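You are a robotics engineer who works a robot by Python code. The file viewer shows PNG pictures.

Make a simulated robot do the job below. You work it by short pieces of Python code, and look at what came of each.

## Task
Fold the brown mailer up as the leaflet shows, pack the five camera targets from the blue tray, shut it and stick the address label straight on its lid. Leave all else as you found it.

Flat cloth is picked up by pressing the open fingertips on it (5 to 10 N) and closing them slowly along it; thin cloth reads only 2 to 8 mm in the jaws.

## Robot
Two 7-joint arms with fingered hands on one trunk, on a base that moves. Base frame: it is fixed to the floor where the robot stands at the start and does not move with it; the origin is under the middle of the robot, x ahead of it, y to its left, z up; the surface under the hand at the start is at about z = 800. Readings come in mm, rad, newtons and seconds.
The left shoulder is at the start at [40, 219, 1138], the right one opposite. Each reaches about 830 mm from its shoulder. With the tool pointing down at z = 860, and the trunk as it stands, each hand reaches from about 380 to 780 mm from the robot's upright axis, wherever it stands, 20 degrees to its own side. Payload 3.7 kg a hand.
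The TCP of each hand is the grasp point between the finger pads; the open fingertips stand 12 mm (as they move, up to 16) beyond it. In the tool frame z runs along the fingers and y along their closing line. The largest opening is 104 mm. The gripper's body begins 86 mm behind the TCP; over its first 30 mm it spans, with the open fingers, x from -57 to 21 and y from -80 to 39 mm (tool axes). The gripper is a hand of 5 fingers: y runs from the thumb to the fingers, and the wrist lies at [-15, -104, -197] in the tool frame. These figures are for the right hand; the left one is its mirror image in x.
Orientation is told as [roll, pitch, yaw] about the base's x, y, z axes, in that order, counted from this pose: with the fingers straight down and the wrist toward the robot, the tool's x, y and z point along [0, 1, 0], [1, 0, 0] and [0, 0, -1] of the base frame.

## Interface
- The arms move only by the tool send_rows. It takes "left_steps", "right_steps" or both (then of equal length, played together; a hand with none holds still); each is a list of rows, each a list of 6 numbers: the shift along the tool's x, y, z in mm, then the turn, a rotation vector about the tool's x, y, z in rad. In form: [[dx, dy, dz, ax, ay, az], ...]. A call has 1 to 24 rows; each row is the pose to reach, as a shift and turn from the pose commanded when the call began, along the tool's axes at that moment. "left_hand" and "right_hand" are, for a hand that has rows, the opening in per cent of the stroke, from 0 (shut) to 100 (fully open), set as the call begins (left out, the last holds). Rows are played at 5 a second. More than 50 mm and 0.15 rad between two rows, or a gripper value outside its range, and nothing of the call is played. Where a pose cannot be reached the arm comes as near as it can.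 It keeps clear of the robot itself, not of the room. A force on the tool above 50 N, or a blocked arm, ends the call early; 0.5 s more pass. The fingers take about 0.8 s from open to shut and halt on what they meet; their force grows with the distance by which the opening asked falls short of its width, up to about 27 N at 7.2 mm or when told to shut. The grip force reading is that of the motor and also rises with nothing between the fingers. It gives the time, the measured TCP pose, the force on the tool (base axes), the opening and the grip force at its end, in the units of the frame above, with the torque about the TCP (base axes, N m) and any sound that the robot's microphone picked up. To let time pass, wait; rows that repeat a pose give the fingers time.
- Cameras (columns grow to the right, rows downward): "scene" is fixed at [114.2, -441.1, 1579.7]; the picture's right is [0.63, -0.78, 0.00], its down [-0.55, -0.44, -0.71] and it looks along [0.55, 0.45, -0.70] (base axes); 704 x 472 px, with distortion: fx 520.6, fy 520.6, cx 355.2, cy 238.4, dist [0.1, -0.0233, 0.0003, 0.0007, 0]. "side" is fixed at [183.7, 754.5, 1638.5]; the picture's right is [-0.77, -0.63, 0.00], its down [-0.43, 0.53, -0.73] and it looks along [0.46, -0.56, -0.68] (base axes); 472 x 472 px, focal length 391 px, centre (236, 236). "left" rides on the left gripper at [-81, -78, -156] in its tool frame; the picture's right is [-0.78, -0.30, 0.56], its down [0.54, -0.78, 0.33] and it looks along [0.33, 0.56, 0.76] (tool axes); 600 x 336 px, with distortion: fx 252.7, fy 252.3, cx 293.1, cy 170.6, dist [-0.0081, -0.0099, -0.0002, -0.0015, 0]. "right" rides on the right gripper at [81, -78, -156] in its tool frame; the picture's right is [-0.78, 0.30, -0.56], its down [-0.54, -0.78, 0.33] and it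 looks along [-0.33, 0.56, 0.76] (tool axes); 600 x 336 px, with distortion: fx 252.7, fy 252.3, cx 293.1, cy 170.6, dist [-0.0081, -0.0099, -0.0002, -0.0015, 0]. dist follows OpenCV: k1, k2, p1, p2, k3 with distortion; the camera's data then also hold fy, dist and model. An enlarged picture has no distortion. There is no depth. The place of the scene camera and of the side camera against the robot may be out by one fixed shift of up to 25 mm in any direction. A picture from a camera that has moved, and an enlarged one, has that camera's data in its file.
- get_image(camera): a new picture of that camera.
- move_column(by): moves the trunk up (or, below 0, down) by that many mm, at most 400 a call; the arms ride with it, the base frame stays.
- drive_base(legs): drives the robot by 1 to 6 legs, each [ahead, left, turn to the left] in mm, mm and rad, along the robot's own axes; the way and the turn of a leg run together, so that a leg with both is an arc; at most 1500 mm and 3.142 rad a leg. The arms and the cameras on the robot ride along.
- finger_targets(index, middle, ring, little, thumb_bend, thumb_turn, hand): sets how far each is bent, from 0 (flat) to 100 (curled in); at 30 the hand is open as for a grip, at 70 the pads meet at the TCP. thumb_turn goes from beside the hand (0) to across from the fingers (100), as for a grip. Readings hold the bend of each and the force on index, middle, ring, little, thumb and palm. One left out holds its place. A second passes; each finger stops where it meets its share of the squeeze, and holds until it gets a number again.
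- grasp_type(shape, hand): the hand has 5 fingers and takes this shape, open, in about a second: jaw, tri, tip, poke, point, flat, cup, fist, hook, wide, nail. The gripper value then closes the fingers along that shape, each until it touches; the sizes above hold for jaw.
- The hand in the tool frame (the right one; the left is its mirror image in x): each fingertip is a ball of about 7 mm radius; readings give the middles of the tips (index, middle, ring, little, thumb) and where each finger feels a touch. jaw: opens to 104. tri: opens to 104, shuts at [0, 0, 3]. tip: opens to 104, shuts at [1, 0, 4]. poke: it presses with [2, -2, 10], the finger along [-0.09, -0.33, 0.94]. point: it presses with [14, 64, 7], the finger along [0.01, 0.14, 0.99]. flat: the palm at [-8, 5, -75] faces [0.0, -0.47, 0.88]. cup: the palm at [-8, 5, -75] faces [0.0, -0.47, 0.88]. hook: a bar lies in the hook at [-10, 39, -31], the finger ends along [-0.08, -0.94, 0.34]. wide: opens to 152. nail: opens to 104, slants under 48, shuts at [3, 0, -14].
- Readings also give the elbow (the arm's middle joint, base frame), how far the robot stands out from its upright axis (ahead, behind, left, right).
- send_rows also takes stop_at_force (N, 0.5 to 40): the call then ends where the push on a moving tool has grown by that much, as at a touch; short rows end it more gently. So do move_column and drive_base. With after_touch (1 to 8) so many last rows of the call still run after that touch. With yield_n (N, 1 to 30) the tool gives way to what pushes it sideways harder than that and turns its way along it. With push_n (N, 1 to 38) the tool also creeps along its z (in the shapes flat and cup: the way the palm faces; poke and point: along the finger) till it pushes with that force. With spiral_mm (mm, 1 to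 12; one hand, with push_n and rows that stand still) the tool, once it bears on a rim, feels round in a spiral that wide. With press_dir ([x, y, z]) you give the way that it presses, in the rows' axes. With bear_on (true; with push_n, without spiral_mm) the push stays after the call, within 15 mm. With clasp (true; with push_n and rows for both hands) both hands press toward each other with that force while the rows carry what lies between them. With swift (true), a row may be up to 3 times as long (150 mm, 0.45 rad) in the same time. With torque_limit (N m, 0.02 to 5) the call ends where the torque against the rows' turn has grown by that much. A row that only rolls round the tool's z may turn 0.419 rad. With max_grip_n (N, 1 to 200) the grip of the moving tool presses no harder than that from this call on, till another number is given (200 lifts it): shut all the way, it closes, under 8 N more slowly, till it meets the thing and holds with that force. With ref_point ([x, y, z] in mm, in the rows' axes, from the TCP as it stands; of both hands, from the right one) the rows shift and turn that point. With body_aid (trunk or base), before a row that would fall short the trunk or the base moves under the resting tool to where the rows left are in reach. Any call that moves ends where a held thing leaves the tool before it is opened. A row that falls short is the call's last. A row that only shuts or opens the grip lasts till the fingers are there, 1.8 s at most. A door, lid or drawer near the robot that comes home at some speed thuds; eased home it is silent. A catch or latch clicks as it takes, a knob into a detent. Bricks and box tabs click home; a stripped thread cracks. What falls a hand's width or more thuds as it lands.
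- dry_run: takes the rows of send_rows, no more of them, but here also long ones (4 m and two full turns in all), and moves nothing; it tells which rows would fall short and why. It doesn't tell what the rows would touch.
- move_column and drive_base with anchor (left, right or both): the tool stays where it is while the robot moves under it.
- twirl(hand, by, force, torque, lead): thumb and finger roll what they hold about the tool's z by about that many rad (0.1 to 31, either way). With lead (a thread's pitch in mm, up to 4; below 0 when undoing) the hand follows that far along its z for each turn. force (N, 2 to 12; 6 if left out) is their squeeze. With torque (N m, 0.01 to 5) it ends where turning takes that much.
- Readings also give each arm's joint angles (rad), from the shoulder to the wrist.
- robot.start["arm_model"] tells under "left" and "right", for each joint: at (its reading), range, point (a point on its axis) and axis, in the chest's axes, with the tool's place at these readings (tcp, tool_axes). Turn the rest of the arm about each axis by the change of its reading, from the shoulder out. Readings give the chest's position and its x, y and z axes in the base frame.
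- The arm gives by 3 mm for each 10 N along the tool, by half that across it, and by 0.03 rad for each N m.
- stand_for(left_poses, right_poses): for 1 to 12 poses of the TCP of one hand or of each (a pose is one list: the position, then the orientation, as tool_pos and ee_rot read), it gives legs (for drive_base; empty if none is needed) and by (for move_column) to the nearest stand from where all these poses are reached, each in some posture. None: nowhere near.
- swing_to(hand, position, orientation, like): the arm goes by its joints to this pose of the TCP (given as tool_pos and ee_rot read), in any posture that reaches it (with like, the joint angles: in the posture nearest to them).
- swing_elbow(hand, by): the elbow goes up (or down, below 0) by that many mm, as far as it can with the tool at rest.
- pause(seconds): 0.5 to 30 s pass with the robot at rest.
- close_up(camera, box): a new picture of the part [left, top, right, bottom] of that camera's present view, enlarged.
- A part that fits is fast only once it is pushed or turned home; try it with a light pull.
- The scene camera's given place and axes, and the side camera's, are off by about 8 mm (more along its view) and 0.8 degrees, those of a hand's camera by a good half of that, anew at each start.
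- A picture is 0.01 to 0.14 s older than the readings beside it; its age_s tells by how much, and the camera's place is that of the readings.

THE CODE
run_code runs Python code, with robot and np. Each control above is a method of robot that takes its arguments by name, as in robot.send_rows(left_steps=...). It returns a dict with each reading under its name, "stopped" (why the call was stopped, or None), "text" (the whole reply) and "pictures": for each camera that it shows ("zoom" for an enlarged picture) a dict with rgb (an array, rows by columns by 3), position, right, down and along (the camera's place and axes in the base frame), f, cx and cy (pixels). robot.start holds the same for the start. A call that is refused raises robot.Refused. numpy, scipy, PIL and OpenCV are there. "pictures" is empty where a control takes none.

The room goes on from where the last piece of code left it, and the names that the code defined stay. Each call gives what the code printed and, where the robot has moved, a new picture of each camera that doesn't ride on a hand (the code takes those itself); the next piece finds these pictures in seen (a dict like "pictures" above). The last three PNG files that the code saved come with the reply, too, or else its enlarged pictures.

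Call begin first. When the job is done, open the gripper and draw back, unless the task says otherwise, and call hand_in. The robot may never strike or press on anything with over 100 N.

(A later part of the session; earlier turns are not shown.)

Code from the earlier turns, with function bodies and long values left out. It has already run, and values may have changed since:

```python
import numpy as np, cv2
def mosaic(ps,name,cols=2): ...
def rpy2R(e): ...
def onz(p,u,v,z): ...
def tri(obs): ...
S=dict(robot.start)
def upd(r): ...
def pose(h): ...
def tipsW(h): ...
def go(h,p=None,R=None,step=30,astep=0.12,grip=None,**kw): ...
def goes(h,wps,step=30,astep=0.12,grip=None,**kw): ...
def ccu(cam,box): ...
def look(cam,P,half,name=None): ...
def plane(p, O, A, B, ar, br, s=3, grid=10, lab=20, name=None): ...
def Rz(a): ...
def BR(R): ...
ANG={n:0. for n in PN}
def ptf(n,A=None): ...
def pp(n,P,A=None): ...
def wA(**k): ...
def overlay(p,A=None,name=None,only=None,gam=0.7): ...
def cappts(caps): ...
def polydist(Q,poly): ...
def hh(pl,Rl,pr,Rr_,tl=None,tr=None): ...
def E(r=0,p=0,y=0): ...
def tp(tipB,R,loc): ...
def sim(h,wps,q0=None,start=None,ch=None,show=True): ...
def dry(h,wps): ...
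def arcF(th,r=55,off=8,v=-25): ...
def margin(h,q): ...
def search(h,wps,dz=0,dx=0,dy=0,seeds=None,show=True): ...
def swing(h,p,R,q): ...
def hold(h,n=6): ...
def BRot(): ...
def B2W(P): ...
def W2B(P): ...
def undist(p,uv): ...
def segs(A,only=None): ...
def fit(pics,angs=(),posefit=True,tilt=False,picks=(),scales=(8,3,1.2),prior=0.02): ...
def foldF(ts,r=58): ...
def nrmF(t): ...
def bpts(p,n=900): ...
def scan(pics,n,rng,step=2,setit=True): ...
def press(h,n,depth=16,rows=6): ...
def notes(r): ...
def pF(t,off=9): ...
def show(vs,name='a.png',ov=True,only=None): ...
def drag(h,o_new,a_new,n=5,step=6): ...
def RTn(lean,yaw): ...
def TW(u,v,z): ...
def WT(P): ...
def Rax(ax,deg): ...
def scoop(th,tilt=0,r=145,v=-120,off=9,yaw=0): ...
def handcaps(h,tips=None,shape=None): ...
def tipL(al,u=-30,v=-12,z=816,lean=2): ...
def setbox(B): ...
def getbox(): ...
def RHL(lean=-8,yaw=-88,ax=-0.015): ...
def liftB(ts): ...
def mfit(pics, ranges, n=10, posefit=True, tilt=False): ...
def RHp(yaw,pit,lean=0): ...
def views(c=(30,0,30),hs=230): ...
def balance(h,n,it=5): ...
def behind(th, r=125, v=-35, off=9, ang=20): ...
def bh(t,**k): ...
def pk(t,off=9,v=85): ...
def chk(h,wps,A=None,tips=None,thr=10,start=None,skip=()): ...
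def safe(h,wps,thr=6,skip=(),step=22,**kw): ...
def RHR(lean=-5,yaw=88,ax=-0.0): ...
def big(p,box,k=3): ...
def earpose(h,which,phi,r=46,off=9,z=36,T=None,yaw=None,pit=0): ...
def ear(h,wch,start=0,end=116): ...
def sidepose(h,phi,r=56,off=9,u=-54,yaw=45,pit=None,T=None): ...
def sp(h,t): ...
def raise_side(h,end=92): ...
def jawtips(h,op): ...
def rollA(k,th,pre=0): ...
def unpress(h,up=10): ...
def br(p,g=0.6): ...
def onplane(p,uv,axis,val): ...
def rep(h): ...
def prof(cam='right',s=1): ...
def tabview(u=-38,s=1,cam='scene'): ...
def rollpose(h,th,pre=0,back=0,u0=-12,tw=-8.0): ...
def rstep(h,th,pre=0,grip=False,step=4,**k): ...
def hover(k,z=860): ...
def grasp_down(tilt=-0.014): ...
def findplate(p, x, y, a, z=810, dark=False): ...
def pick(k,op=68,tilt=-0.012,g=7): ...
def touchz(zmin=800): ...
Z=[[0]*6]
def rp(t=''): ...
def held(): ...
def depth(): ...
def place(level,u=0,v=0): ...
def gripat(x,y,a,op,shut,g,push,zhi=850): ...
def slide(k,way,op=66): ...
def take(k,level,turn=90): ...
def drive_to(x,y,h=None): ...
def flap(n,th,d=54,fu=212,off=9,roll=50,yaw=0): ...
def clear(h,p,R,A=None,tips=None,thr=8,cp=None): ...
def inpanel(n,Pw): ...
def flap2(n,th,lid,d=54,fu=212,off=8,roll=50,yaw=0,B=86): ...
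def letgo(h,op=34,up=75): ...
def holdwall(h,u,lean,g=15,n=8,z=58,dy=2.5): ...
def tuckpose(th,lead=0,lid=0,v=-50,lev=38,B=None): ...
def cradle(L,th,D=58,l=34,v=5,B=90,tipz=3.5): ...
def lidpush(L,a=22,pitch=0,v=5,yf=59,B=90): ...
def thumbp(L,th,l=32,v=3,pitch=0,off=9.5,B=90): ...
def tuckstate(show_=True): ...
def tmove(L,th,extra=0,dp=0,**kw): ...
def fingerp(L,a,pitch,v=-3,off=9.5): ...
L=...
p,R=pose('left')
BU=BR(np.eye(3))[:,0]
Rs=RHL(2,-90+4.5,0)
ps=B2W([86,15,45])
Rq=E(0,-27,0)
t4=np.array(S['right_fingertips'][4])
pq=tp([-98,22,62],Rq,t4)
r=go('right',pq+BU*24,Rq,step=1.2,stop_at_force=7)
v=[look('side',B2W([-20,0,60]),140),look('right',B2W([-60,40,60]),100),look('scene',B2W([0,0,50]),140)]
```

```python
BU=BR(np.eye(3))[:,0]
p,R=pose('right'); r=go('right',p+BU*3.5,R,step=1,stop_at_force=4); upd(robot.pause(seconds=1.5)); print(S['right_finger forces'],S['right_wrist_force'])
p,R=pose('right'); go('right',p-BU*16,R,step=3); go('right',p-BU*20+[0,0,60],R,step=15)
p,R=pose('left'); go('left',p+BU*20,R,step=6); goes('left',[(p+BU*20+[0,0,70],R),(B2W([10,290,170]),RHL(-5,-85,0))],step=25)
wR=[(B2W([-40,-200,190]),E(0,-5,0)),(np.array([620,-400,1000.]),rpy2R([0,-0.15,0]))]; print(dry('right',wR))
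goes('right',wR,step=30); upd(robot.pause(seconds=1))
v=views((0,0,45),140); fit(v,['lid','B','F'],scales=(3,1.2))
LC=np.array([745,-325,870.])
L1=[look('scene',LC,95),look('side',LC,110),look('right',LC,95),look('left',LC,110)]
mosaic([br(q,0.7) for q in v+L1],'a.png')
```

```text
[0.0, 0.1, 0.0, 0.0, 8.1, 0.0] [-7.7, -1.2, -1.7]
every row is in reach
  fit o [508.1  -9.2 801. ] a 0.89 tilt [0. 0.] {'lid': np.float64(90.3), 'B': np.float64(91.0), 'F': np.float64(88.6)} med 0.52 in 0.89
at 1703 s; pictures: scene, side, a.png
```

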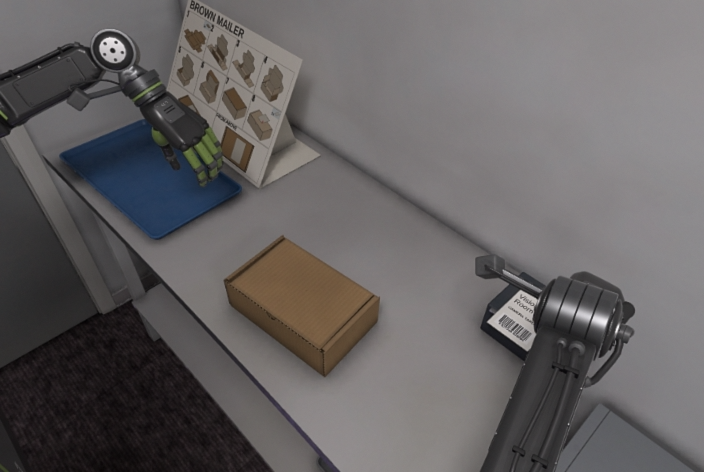

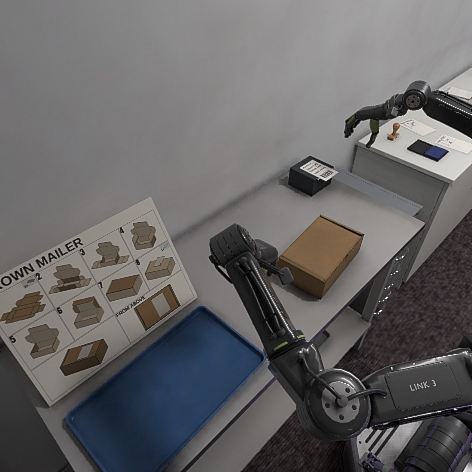

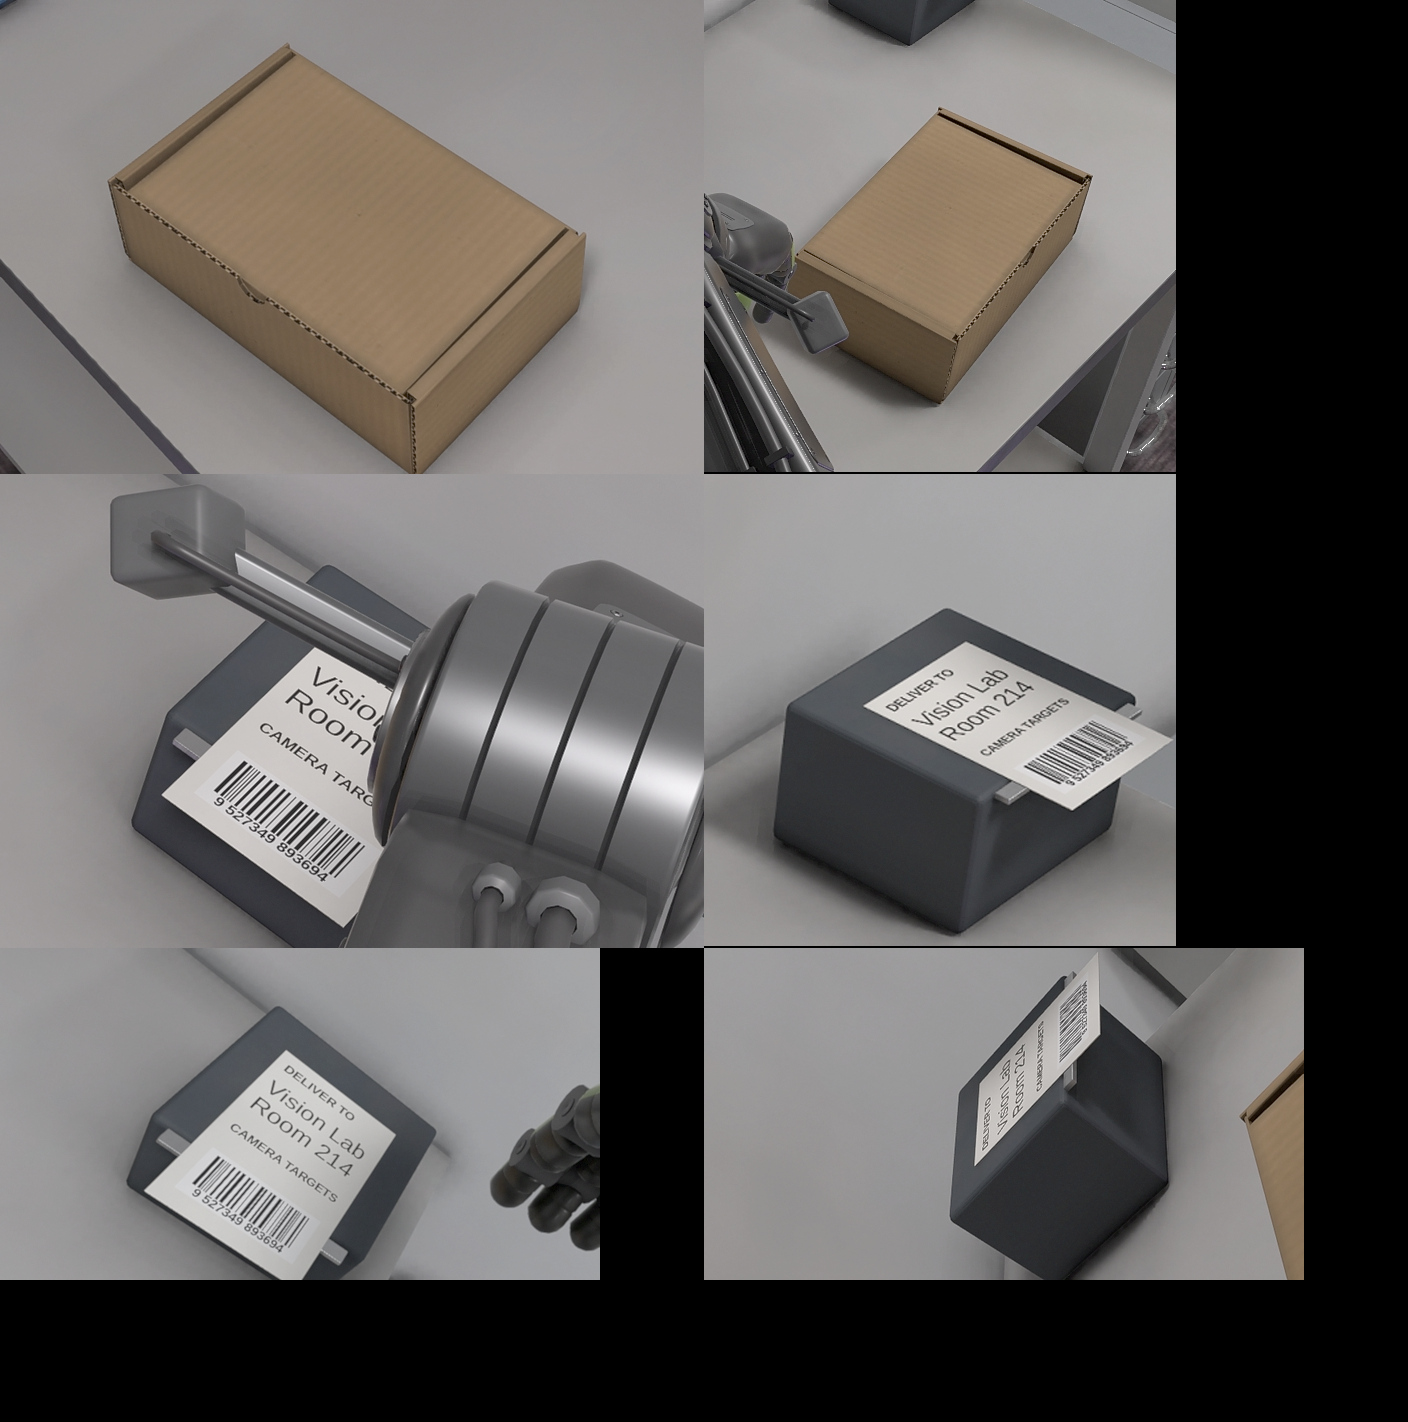

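```python
sc_,sd_,ri_,le_=L1
FLc=tri([(sd_,160,231),(ri_,287,102),(le_,271,217)]); FRc=tri([(sd_,263,168),(ri_,396,186),(le_,277,130)])
NLc=tri([(sc_,162,321),(sd_,368,336),(ri_,145,243),(le_,396,87)]); NRc=tri([(sd_,468,268),(le_,394,5)])
print(FLc,FRc,NLc,NRc)
a1=ccu('scene',[150,70,300,171]); a2=ccu('side',[40,270,190,420]); a3=ccu('scene',[205,115,275,185])
mosaic([br(a1,0.7),br(a2,0.7),br(a3,0.7)],'a.png')
```

```text
(array([ 770.43046396, -299.75590036,  875.90413478]), [0.7398880705948504, 2.141530300020769, 1.443228484867937]) (array([ 761.24481224, -374.49971045,  876.7224544 ]), [1.4213297394559128, 2.9490397310045258, 2.5791614880192304]) (array([ 658.33739292, -288.81611268,  874.54523782]), [1.4163675110530514, 1.2866324582894086, 1.876041236235351, 1.02160995765462]) (array([ 648.48256466, -360.05171906,  875.42303547]), [0.24578502674227712, 0.24578502674233937])
at 1703 s; pictures: a.png
```

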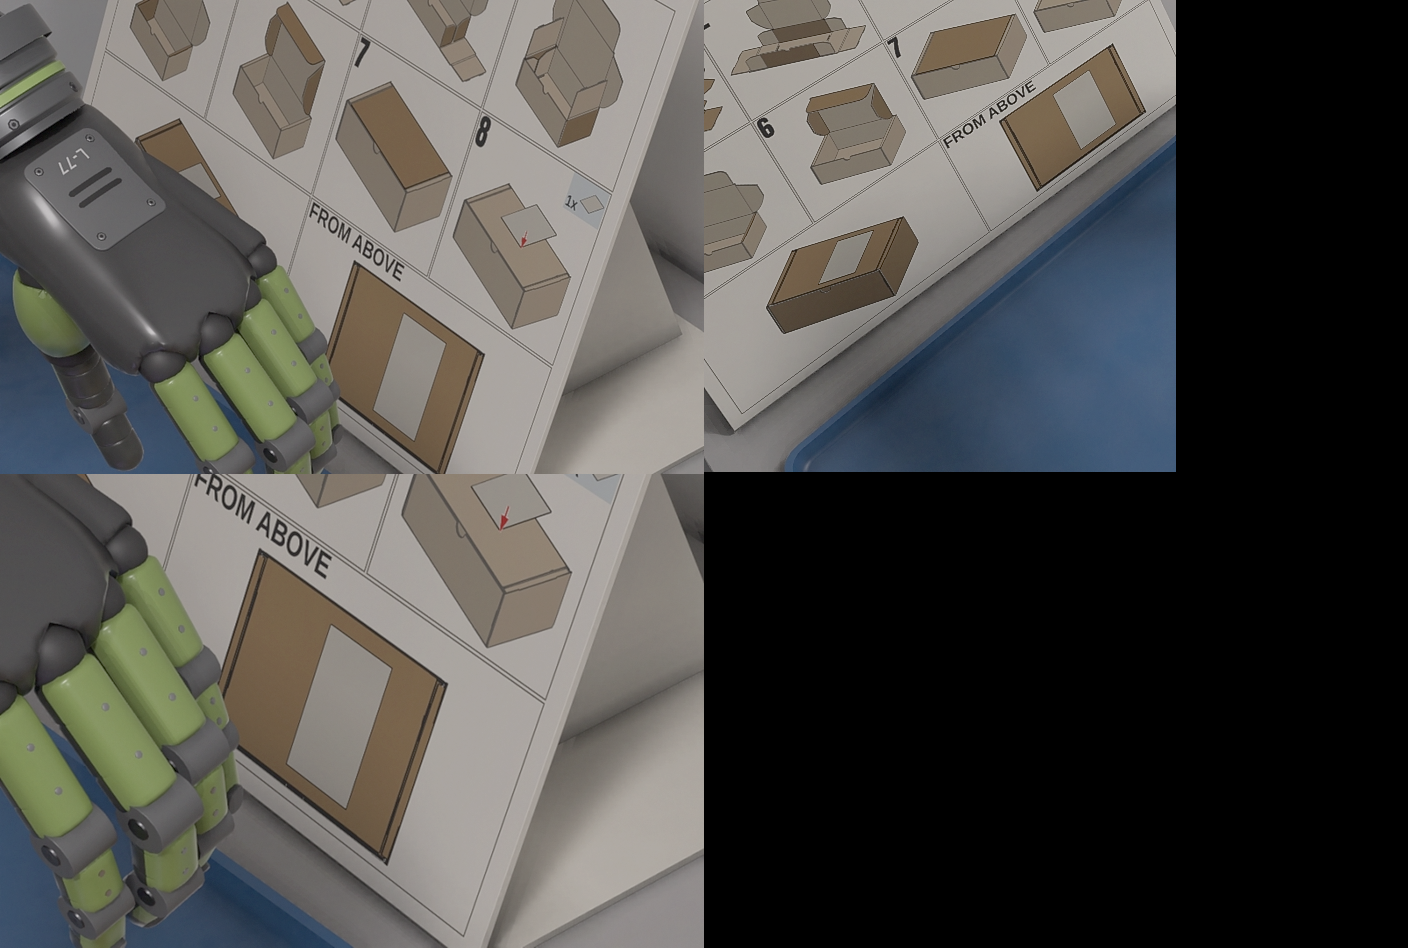

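```python
a2=ccu('side',[128,278,188,338]); im=a2['rgb']
src=np.float32([[1000-704,121],[1113-704,44],[1146-704,111],[1038-704,191]])
lab=np.float32([[1054-704,94],[1088-704,71],[1116-704,127],[1081-704,151]])
Hm=cv2.getPerspectiveTransform(src,np.float32([[116,73],[-116,73],[-116,-73],[116,-73]]))
q_=cv2.perspectiveTransform(lab[None],Hm)[0]; print(q_.round(1),q_.mean(0))
top=plane(ri_,[0,0,875.5],[0,-1,0],[-1,0,0],(240,420),(-820,-630),s=3,grid=20)
top2=plane(sd_,[0,0,875.5],[0,-1,0],[-1,0,0],(240,420),(-820,-630),s=3,grid=20)
mosaic([br(a2,0.7),br(top,0.7),br(top2,0.7)],'a.png')
```

```text
[[ 16.9  57.9]
 [-53.8  57.3]
 [-53.4 -63. ]
 [ 21.  -60.3]] [-17.332954  -2.000781]
at 1703 s; pictures: a.png
```

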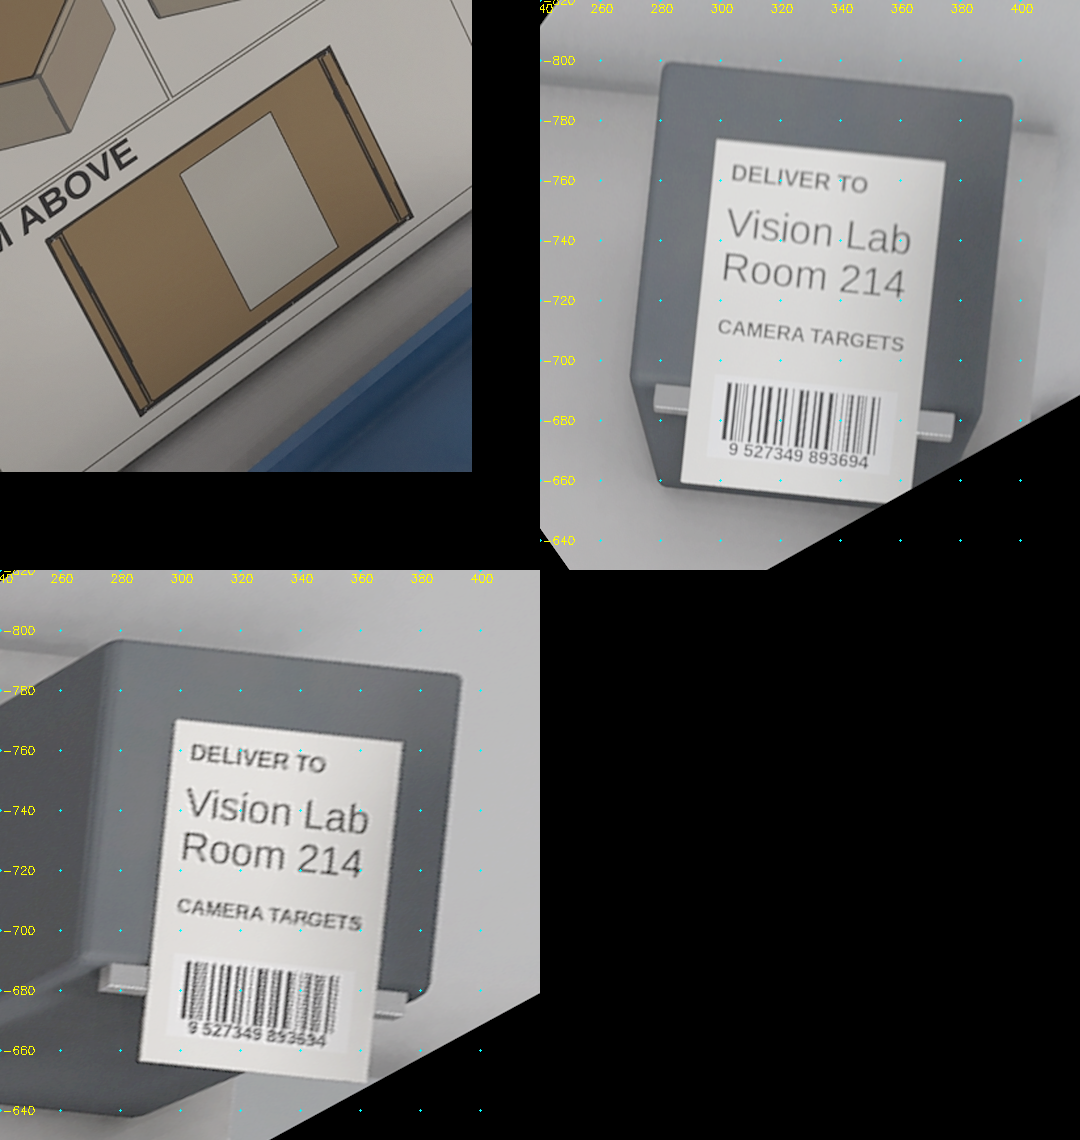

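```python
upd(robot.grasp_type(shape='tri',hand='right')); upd(robot.send_rows(right_steps=Z*4,right_hand=34))
LA=np.radians(-5.8); LU=np.array([np.cos(LA),np.sin(LA),0]); LV=np.array([-np.sin(LA),np.cos(LA),0]); LN=np.array([654,-324.5,876.])
RL=lambda pt: rpy2R([0,np.radians(pt),LA])
w1=(LN-LU*60+[0,0,75]-LV*20,RL(-40)); w2=(LN-LU*45+[0,0,0],RL(-64)); w3=(LN+LU*11,RL(-64))
print(dry('right',[w1,w2,w3])); sim('right',[w1,w2,w3]); print(clear('right',*w3,thr=25))
goes('right',[w1],step=20,astep=0.1); upd(robot.pause(seconds=0.5)); r1=look('right',LN+LU*45,80)
mosaic([br(r1,0.7)],'a.png')
```

```text
every row is in reach
    [ 1.23  1.   -1.28  1.77  0.2  -0.75  1.27] 0.0 0.0 elbow [ 133. -483. 1029.]
    [ 0.67  0.77 -0.95  1.55 -1.05 -0.64  1.99] 0.0 0.0 elbow [ 121. -432.  906.]
    [ 0.76  0.61 -0.9   1.28 -1.19 -0.51  2.09] 0.0 0.0 elbow [ 161. -399.  901.]
{}
at 1708 s; pictures: scene, side, a.png
```

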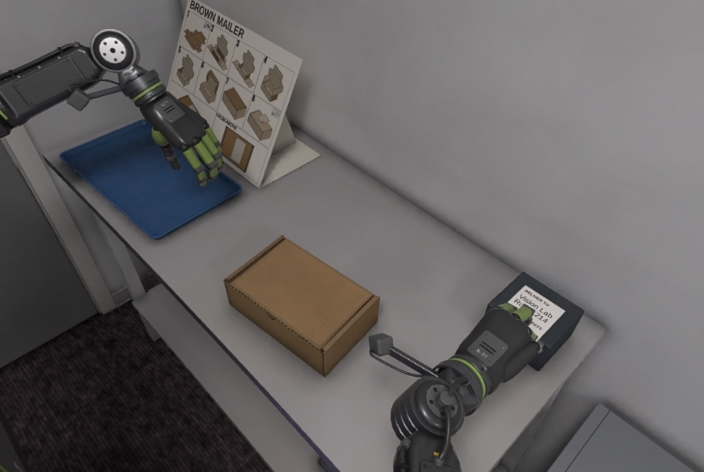

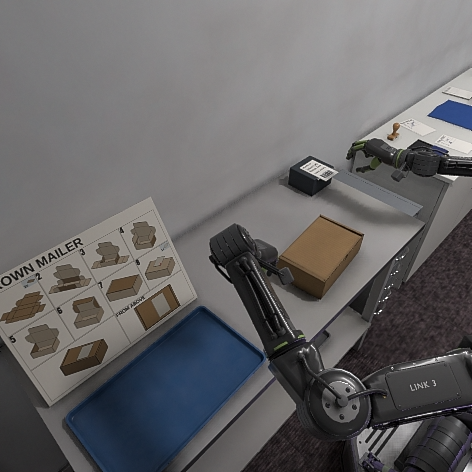

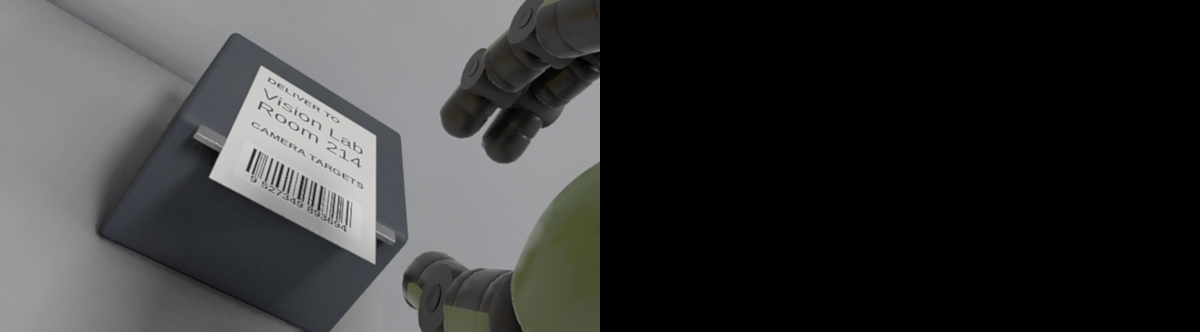

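```python
cFL=tri([(ri_,287,102),(r1,261,65)]); cFR=tri([(ri_,396,186),(r1,377,137)]); cNL=tri([(ri_,145,243),(r1,208,177)]); print(cFL,cFR,cNL)
zl=np.mean([cFL[0][2],cFR[0][2],cNL[0][2]]); print(zl,[onz(r1,u,v,zl).round(1) for u,v in [(261,65),(377,137),(375,264),(208,177)]])
r=goes('right',[w2],step=10,astep=0.06,stop_at_force=6); go('right',*w2); print(S['right_elbow'],S['right_wrist_force']); upd(robot.pause(seconds=0.5))
r2=look('right',LN+LU*5,60)
mosaic([br(r2,0.7),br(look('side',LN-LU*120,220),0.7),br(look('left',LN-LU*60,130),0.7)],'a.png')
```

```text
(array([ 770.56741826, -300.11743351,  878.59933476]), [0.4458105366008181, 0.44581053660088993]) (array([ 762.32851129, -375.79083591,  878.73525904]), [1.5887945406349766, 1.5887945406350574]) (array([ 658.43488586, -288.11583792,  877.03056651]), [0.4179880953309499, 0.41798809533074055])
878.1217201025157 [array([ 771.2, -300.6,  878.1]), array([ 762.1, -377.4,  878.1]), array([ 649.2, -364.4,  878.1]), array([ 656.5, -288.1,  878.1])]
[126.0, -439.5, 914.5] [1.2, 0.1, -0.1]
at 1713 s; pictures: scene, side, a.png
```

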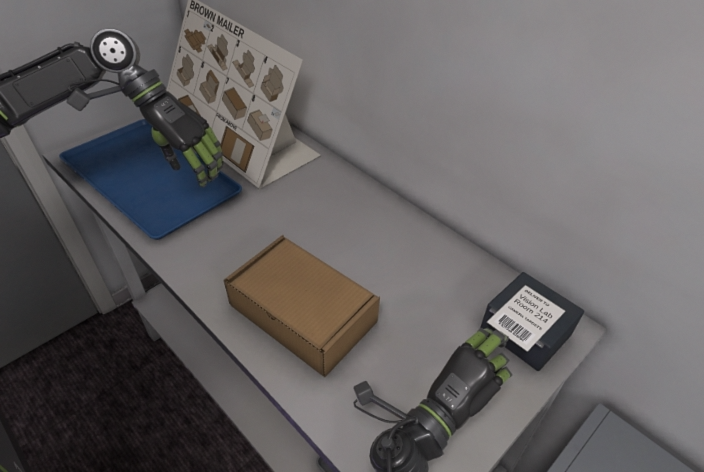

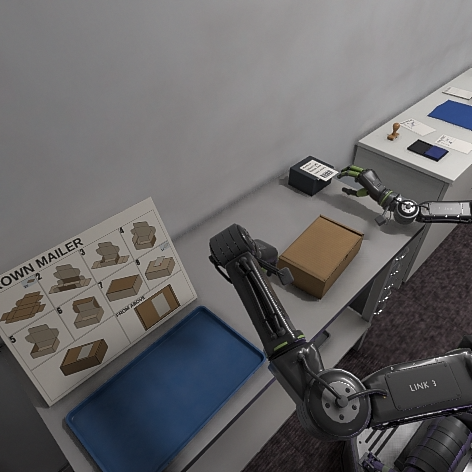

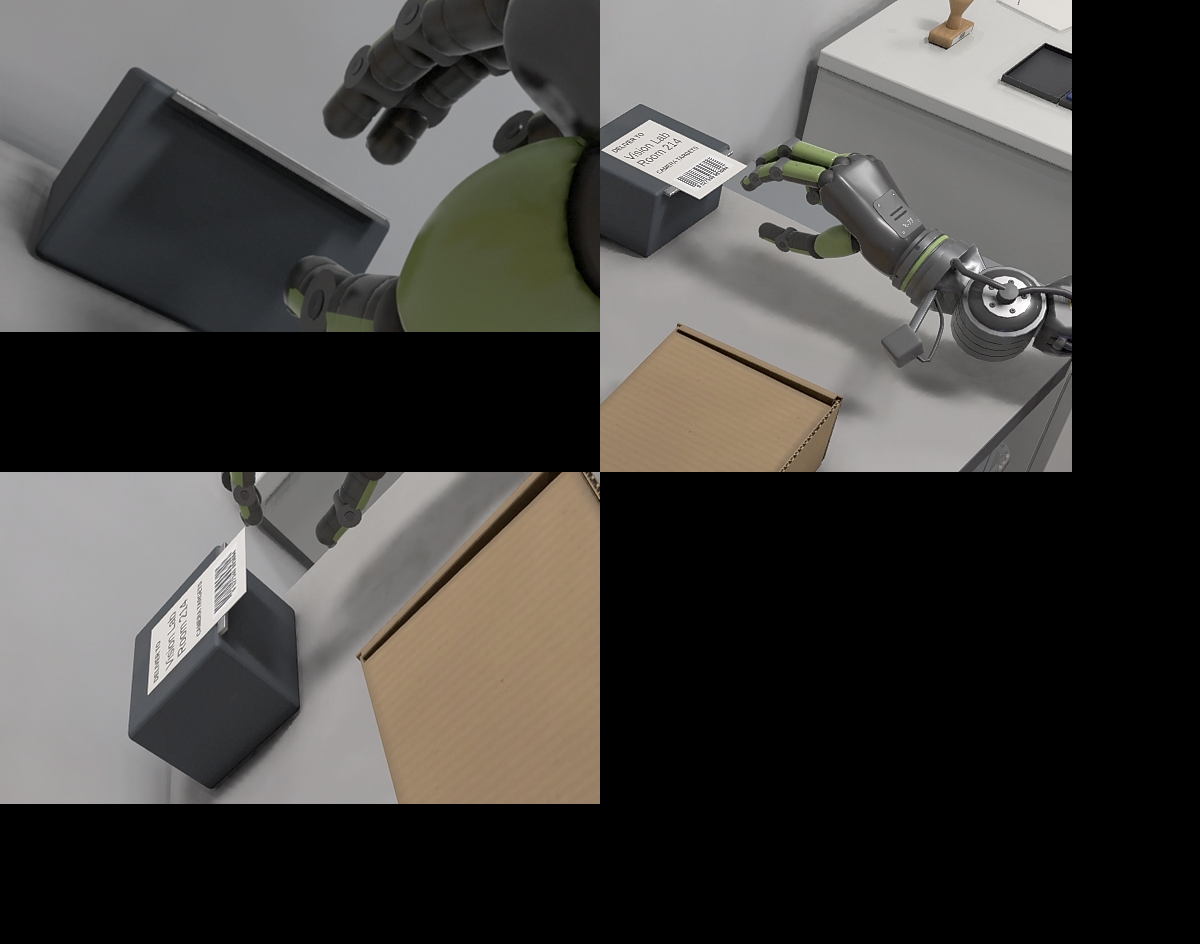

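```python
def ray(p,u,v):
    d=p['along']+p['right']*(u-p['cx'])/p['f']+p['down']*(v-p['cy'])/p['f']; return d/np.linalg.norm(d)
for u,v in [(205,107),(300,167)]: print((r2['position']+ray(r2,u,v)*210).round(1))
LN=np.array([653.8,-326,877.])
Rg=RL(-65); pg=LN+LU*13-3.5*Rg[:,2]
r=go('right',pg-LU*25,Rg,step=8); r=go('right',pg,Rg,step=2,stop_at_force=1.5); go('right',pg,Rg); print(pose('right')[0]-pg,tipsW('right')[[0,1,4]].round(1))
mosaic([br(look('right',LN+LU*10,45),0.6),br(look('side',LN,70),0.7),br(look('left',LN,60),0.7),br(look('scene',LN+LU*20,60),0.7)],'a.png')
```

```text
[ 649.7 -280.9  876.3]
[ 636.4 -314.1  875.7]
[ 1.12238925 -1.80682652  0.12083608] [[ 679.4 -321.   898.5]
 [ 678.3 -339.   899. ]
 [ 656.8 -328.4  853.2]]
at 1717 s; pictures: scene, side, a.png
```

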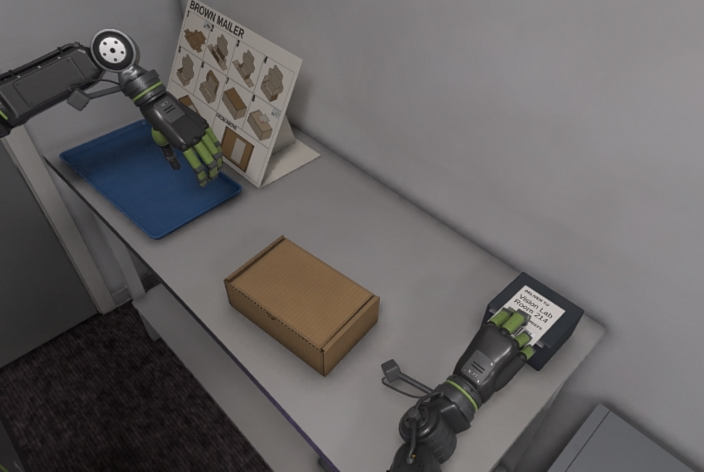

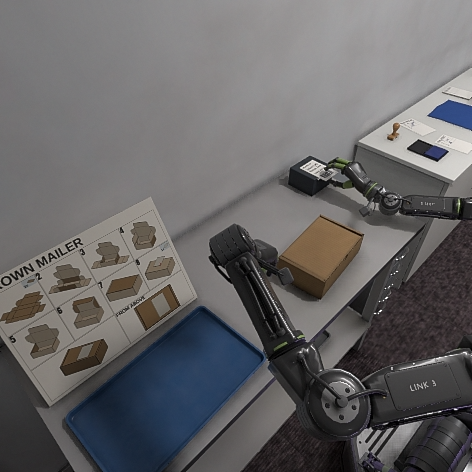

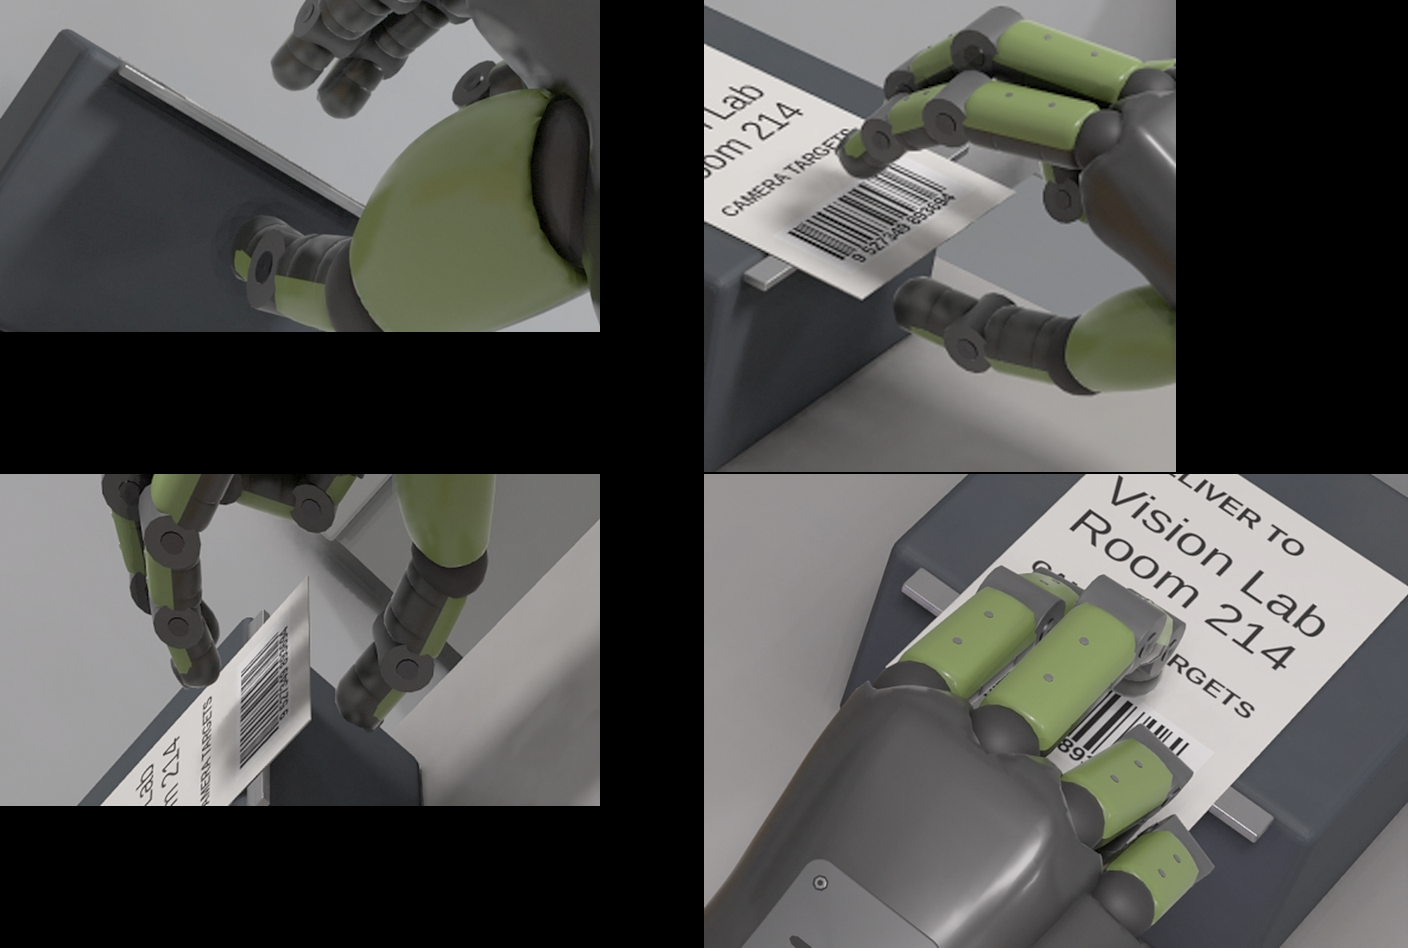

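```python
r=upd(robot.send_rows(right_steps=Z*8,right_hand=0,max_grip_n=7)); print(notes(r),S['right_grip_width'],S['right_finger forces'],S['right_wrist_force'],S['right_wrist_torque'],S['right_touch'],S['right_fingertips'],tipsW('right')[[0,1,4]].round(1))
mosaic([br(look('right',LN+LU*10,45),0.6),br(look('side',LN+LU*30,80),0.7),br(look('left',LN+LU*30,70),0.7),br(look('scene',LN+LU*40,75),0.7)],'a.png')
```

```text
1.2 [2.0, 3.7, 0.0, 0.0, 6.5, 0.1] [-0.7, -0.3, -0.1] [-0.01, -0.06, -0.01] [[8.5, 1.0, 5.4], [-8.0, 2.6, 8.6], None, None, [-0.1, -3.8, -3.7]] [[7.5, 6.1, 4.2], [-9.3, 5.8, 4.0], [-25.3, -3.8, -64.7], [-36.2, -5.5, -71.7], [0.1, -7.9, 2.5]] [[ 671.8 -321.6  882. ]
 [ 669.8 -338.3  881.9]
 [ 663.7 -328.2  870.1]]
at 1721 s; pictures: scene, side, a.png
```

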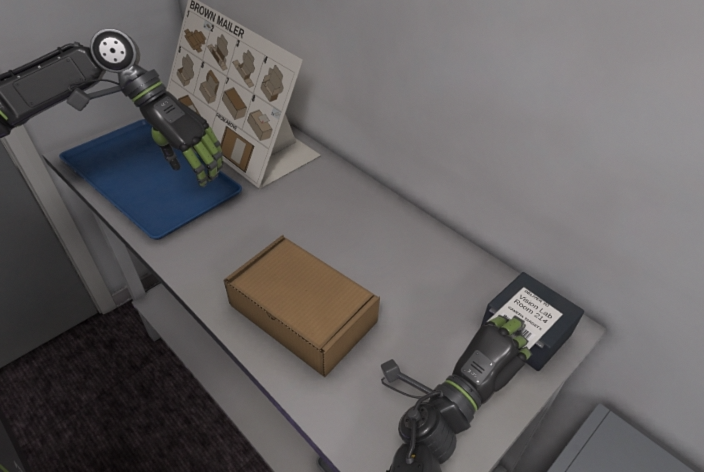

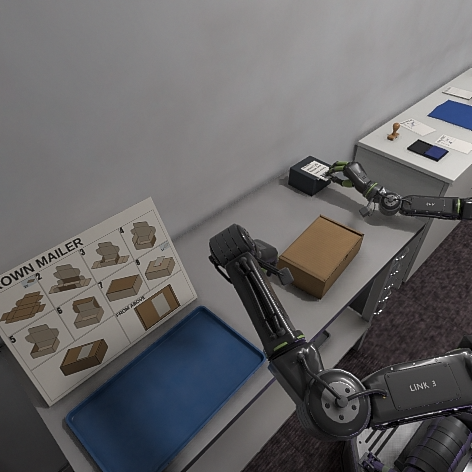

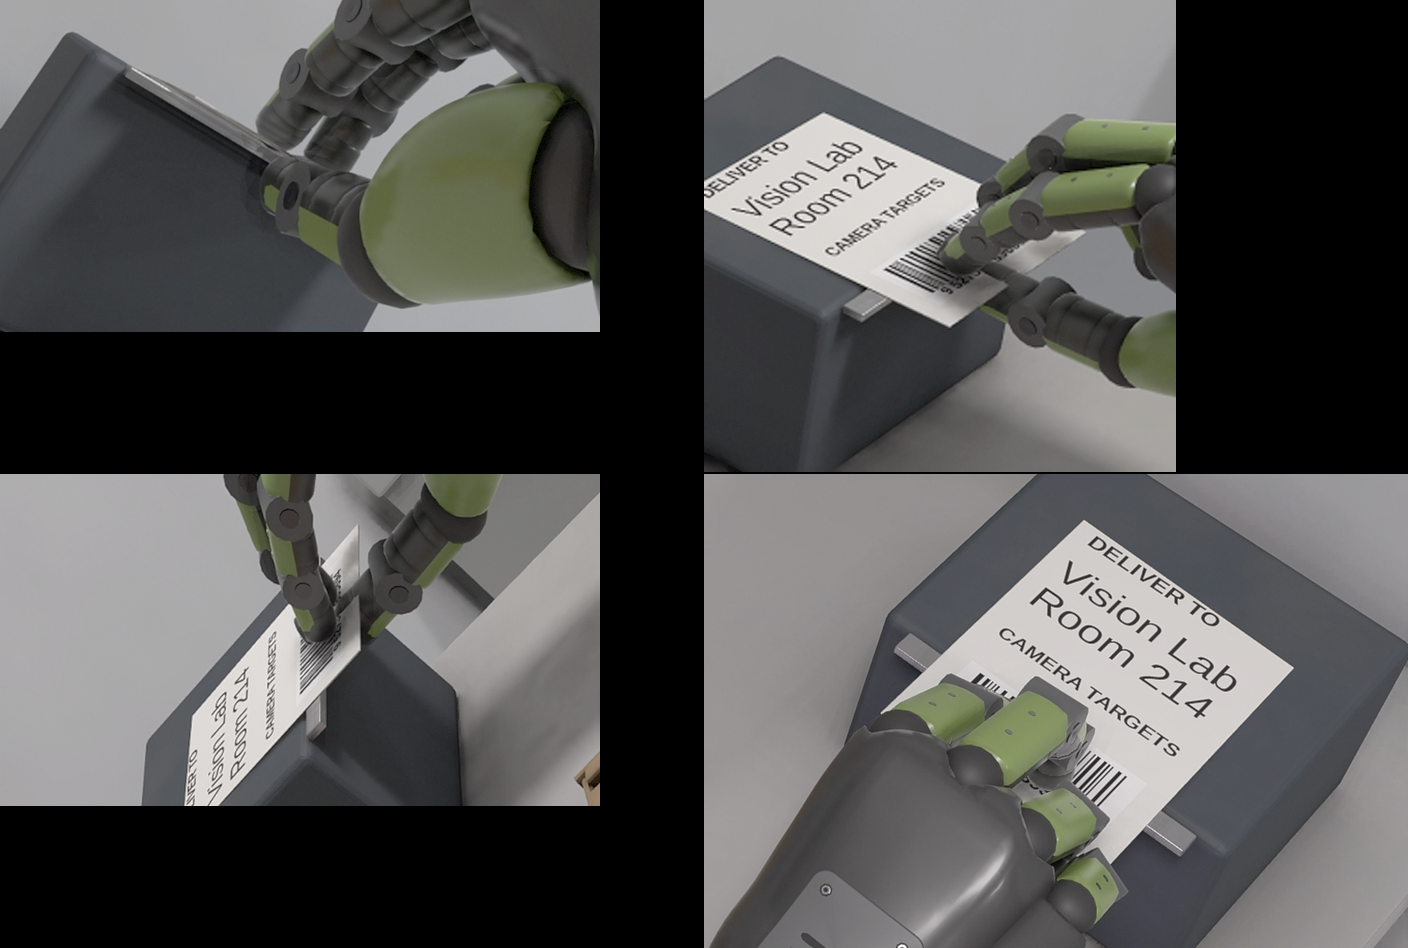

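```python
p,R=pose('right')
for dz in (3,6,10):
    r=go('right',p+[0,0,dz],R,step=1,stop_at_force=4); print(dz,notes(r),pose('right')[0],S['right_grip_width'],S['right_finger forces'],S['right_wrist_force'],S['right_touch'])
    if r['stopped']: break
mosaic([br(look('right',LN+LU*30,60),0.6),br(look('side',LN+LU*50,85),0.7),br(look('left',LN+LU*45,80),0.7),br(look('scene',LN+LU*50,80),0.7)],'a.png')
```

```text
3  [ 664.3 -327.4  881.7] 1.1 [2.3, 3.6, 0.0, 0.0, 5.4, 0.1] [0.0, -0.1, 0.7] [[7.5, 0.9, 6.3], [-7.4, 1.4, 7.5], None, None, [0.8, -2.5, -2.9]]
6  [ 665.6 -329.3  883.8] 0.9 [2.2, 3.3, 0.0, 0.0, 5.1, 0.0] [-0.6, 0.3, 0.3] [[7.8, 1.5, 6.6], [-8.8, 0.8, 5.4], None, None, [0.2, -2.5, -3.0]]
10  [ 664.8 -328.1  888.4] 0.2 [1.9, 2.9, 0.0, 0.0, 4.4, 0.1] [0.3, 0.9, 0.4] [[8.6, 0.8, 4.6], [-9.3, -0.8, 4.8], None, None, [-0.4, -0.6, 0.3]]
at 1724 s; pictures: scene, side, a.png
```

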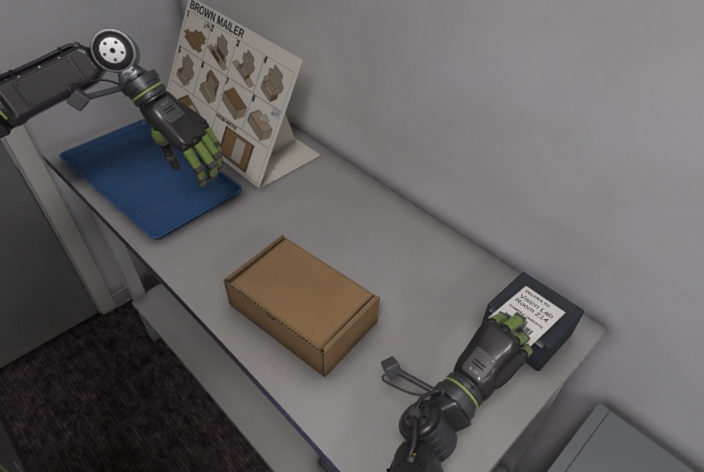

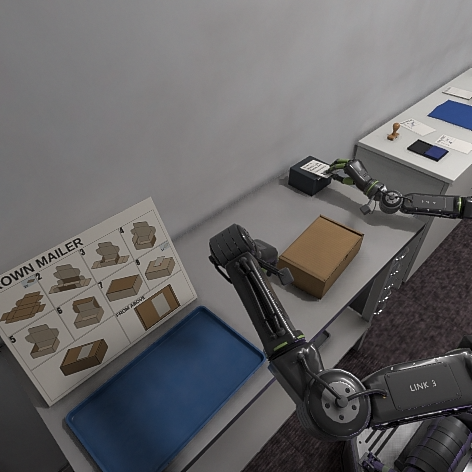

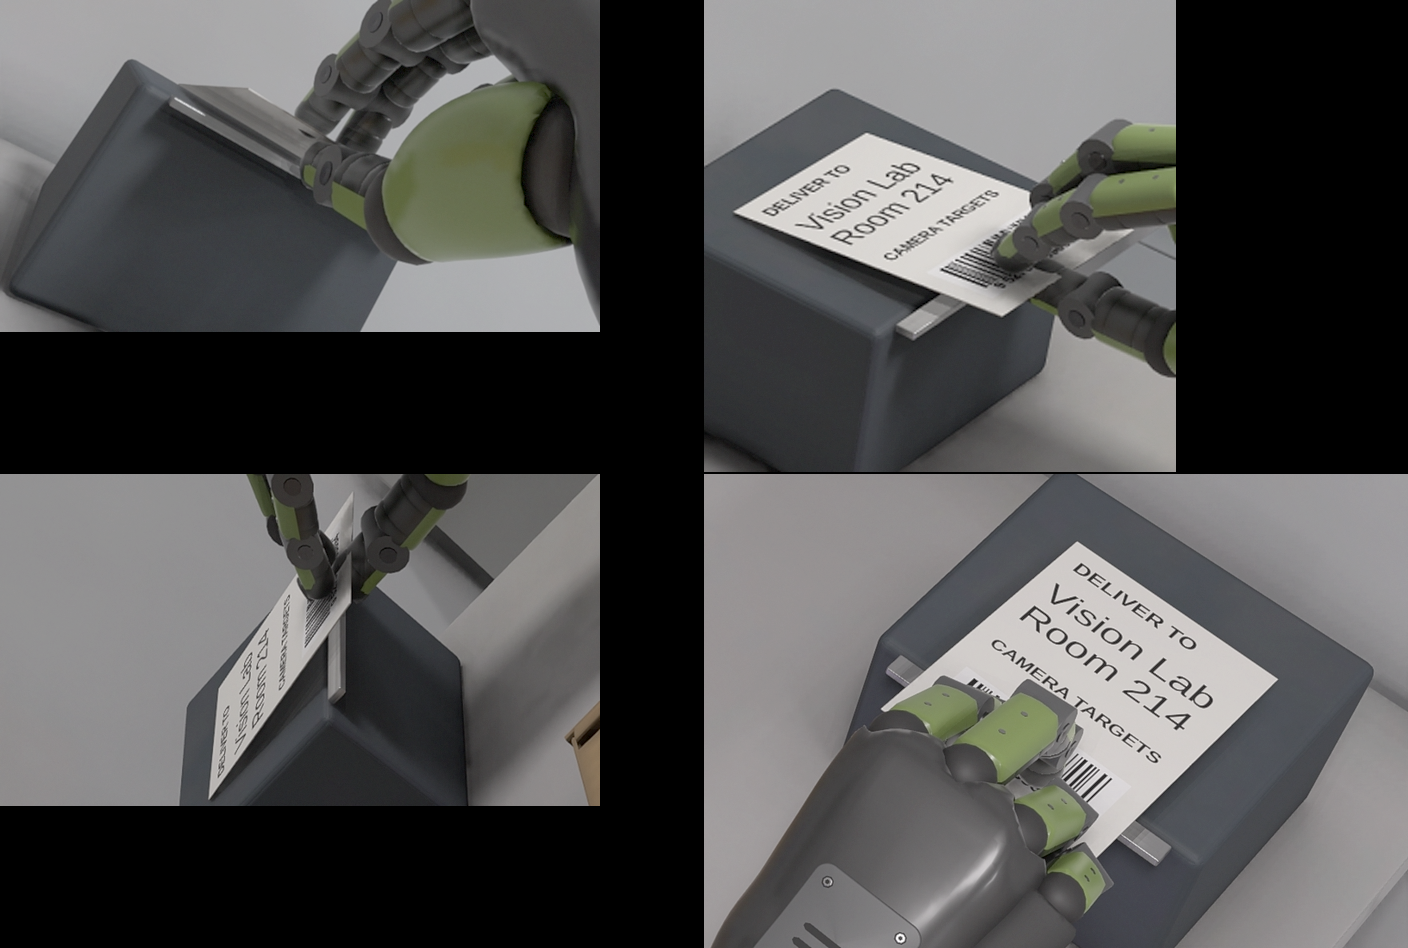

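```python
r=upd(robot.send_rows(right_steps=Z*3,right_hand=0,max_grip_n=10)); print(S['right_finger forces'])
p,R=pose('right')
for dz in (10,22,40,60):
    r=go('right',p+[0,0,dz],R,step=2.5,stop_at_force=4); print(dz,notes(r),pose('right')[0],S['right_grip_width'],S['right_finger forces'],S['right_wrist_force'],S['right_touch'])
    if r['stopped']: break
C_=pose('right')[0]+LU*45-[0,0,15]
L2=[look('right',C_,75),look('side',C_,85),look('left',C_,85),look('scene',C_,80)]
mosaic([br(q,0.7) for q in L2],'a.png')
```

```text
[2.9, 5.1, 0.0, 0.0, 7.5, 0.0]
10  [ 662.5 -328.5  898.9] 0.0 [3.3, 4.4, 0.0, 0.1, 7.3, 0.0] [0.6, 0.6, 0.3] [[9.1, 0.2, 5.0], [-7.5, 0.2, 5.4], None, None, [0.1, -0.9, 1.0]]
22  [ 666.6 -328.1  910.1] 0.0 [3.5, 4.0, 0.1, 0.0, 7.2, 0.0] [-0.1, -0.6, 0.3] [[9.3, -0.2, 3.9], [-9.3, -0.5, 4.2], None, None, [0.4, -1.2, 1.6]]
40  [ 663.8 -328.2  929. ] 0.0 [3.6, 3.9, 0.1, 0.0, 7.6, 0.0] [0.0, 0.4, 1.0] [[8.9, 1.0, 3.0], [-9.4, -0.8, 3.3], None, None, [0.5, -0.9, 2.2]]
60  [ 664.6 -328.   948.7] 0.0 [3.6, 3.9, 0.0, 0.0, 7.5, 0.0] [0.3, 0.0, 0.3] [[8.7, 1.1, 2.8], [-9.2, -0.6, 3.0], None, None, [-0.6, -1.3, 1.3]]
at 1732 s; pictures: scene, side, a.png
```

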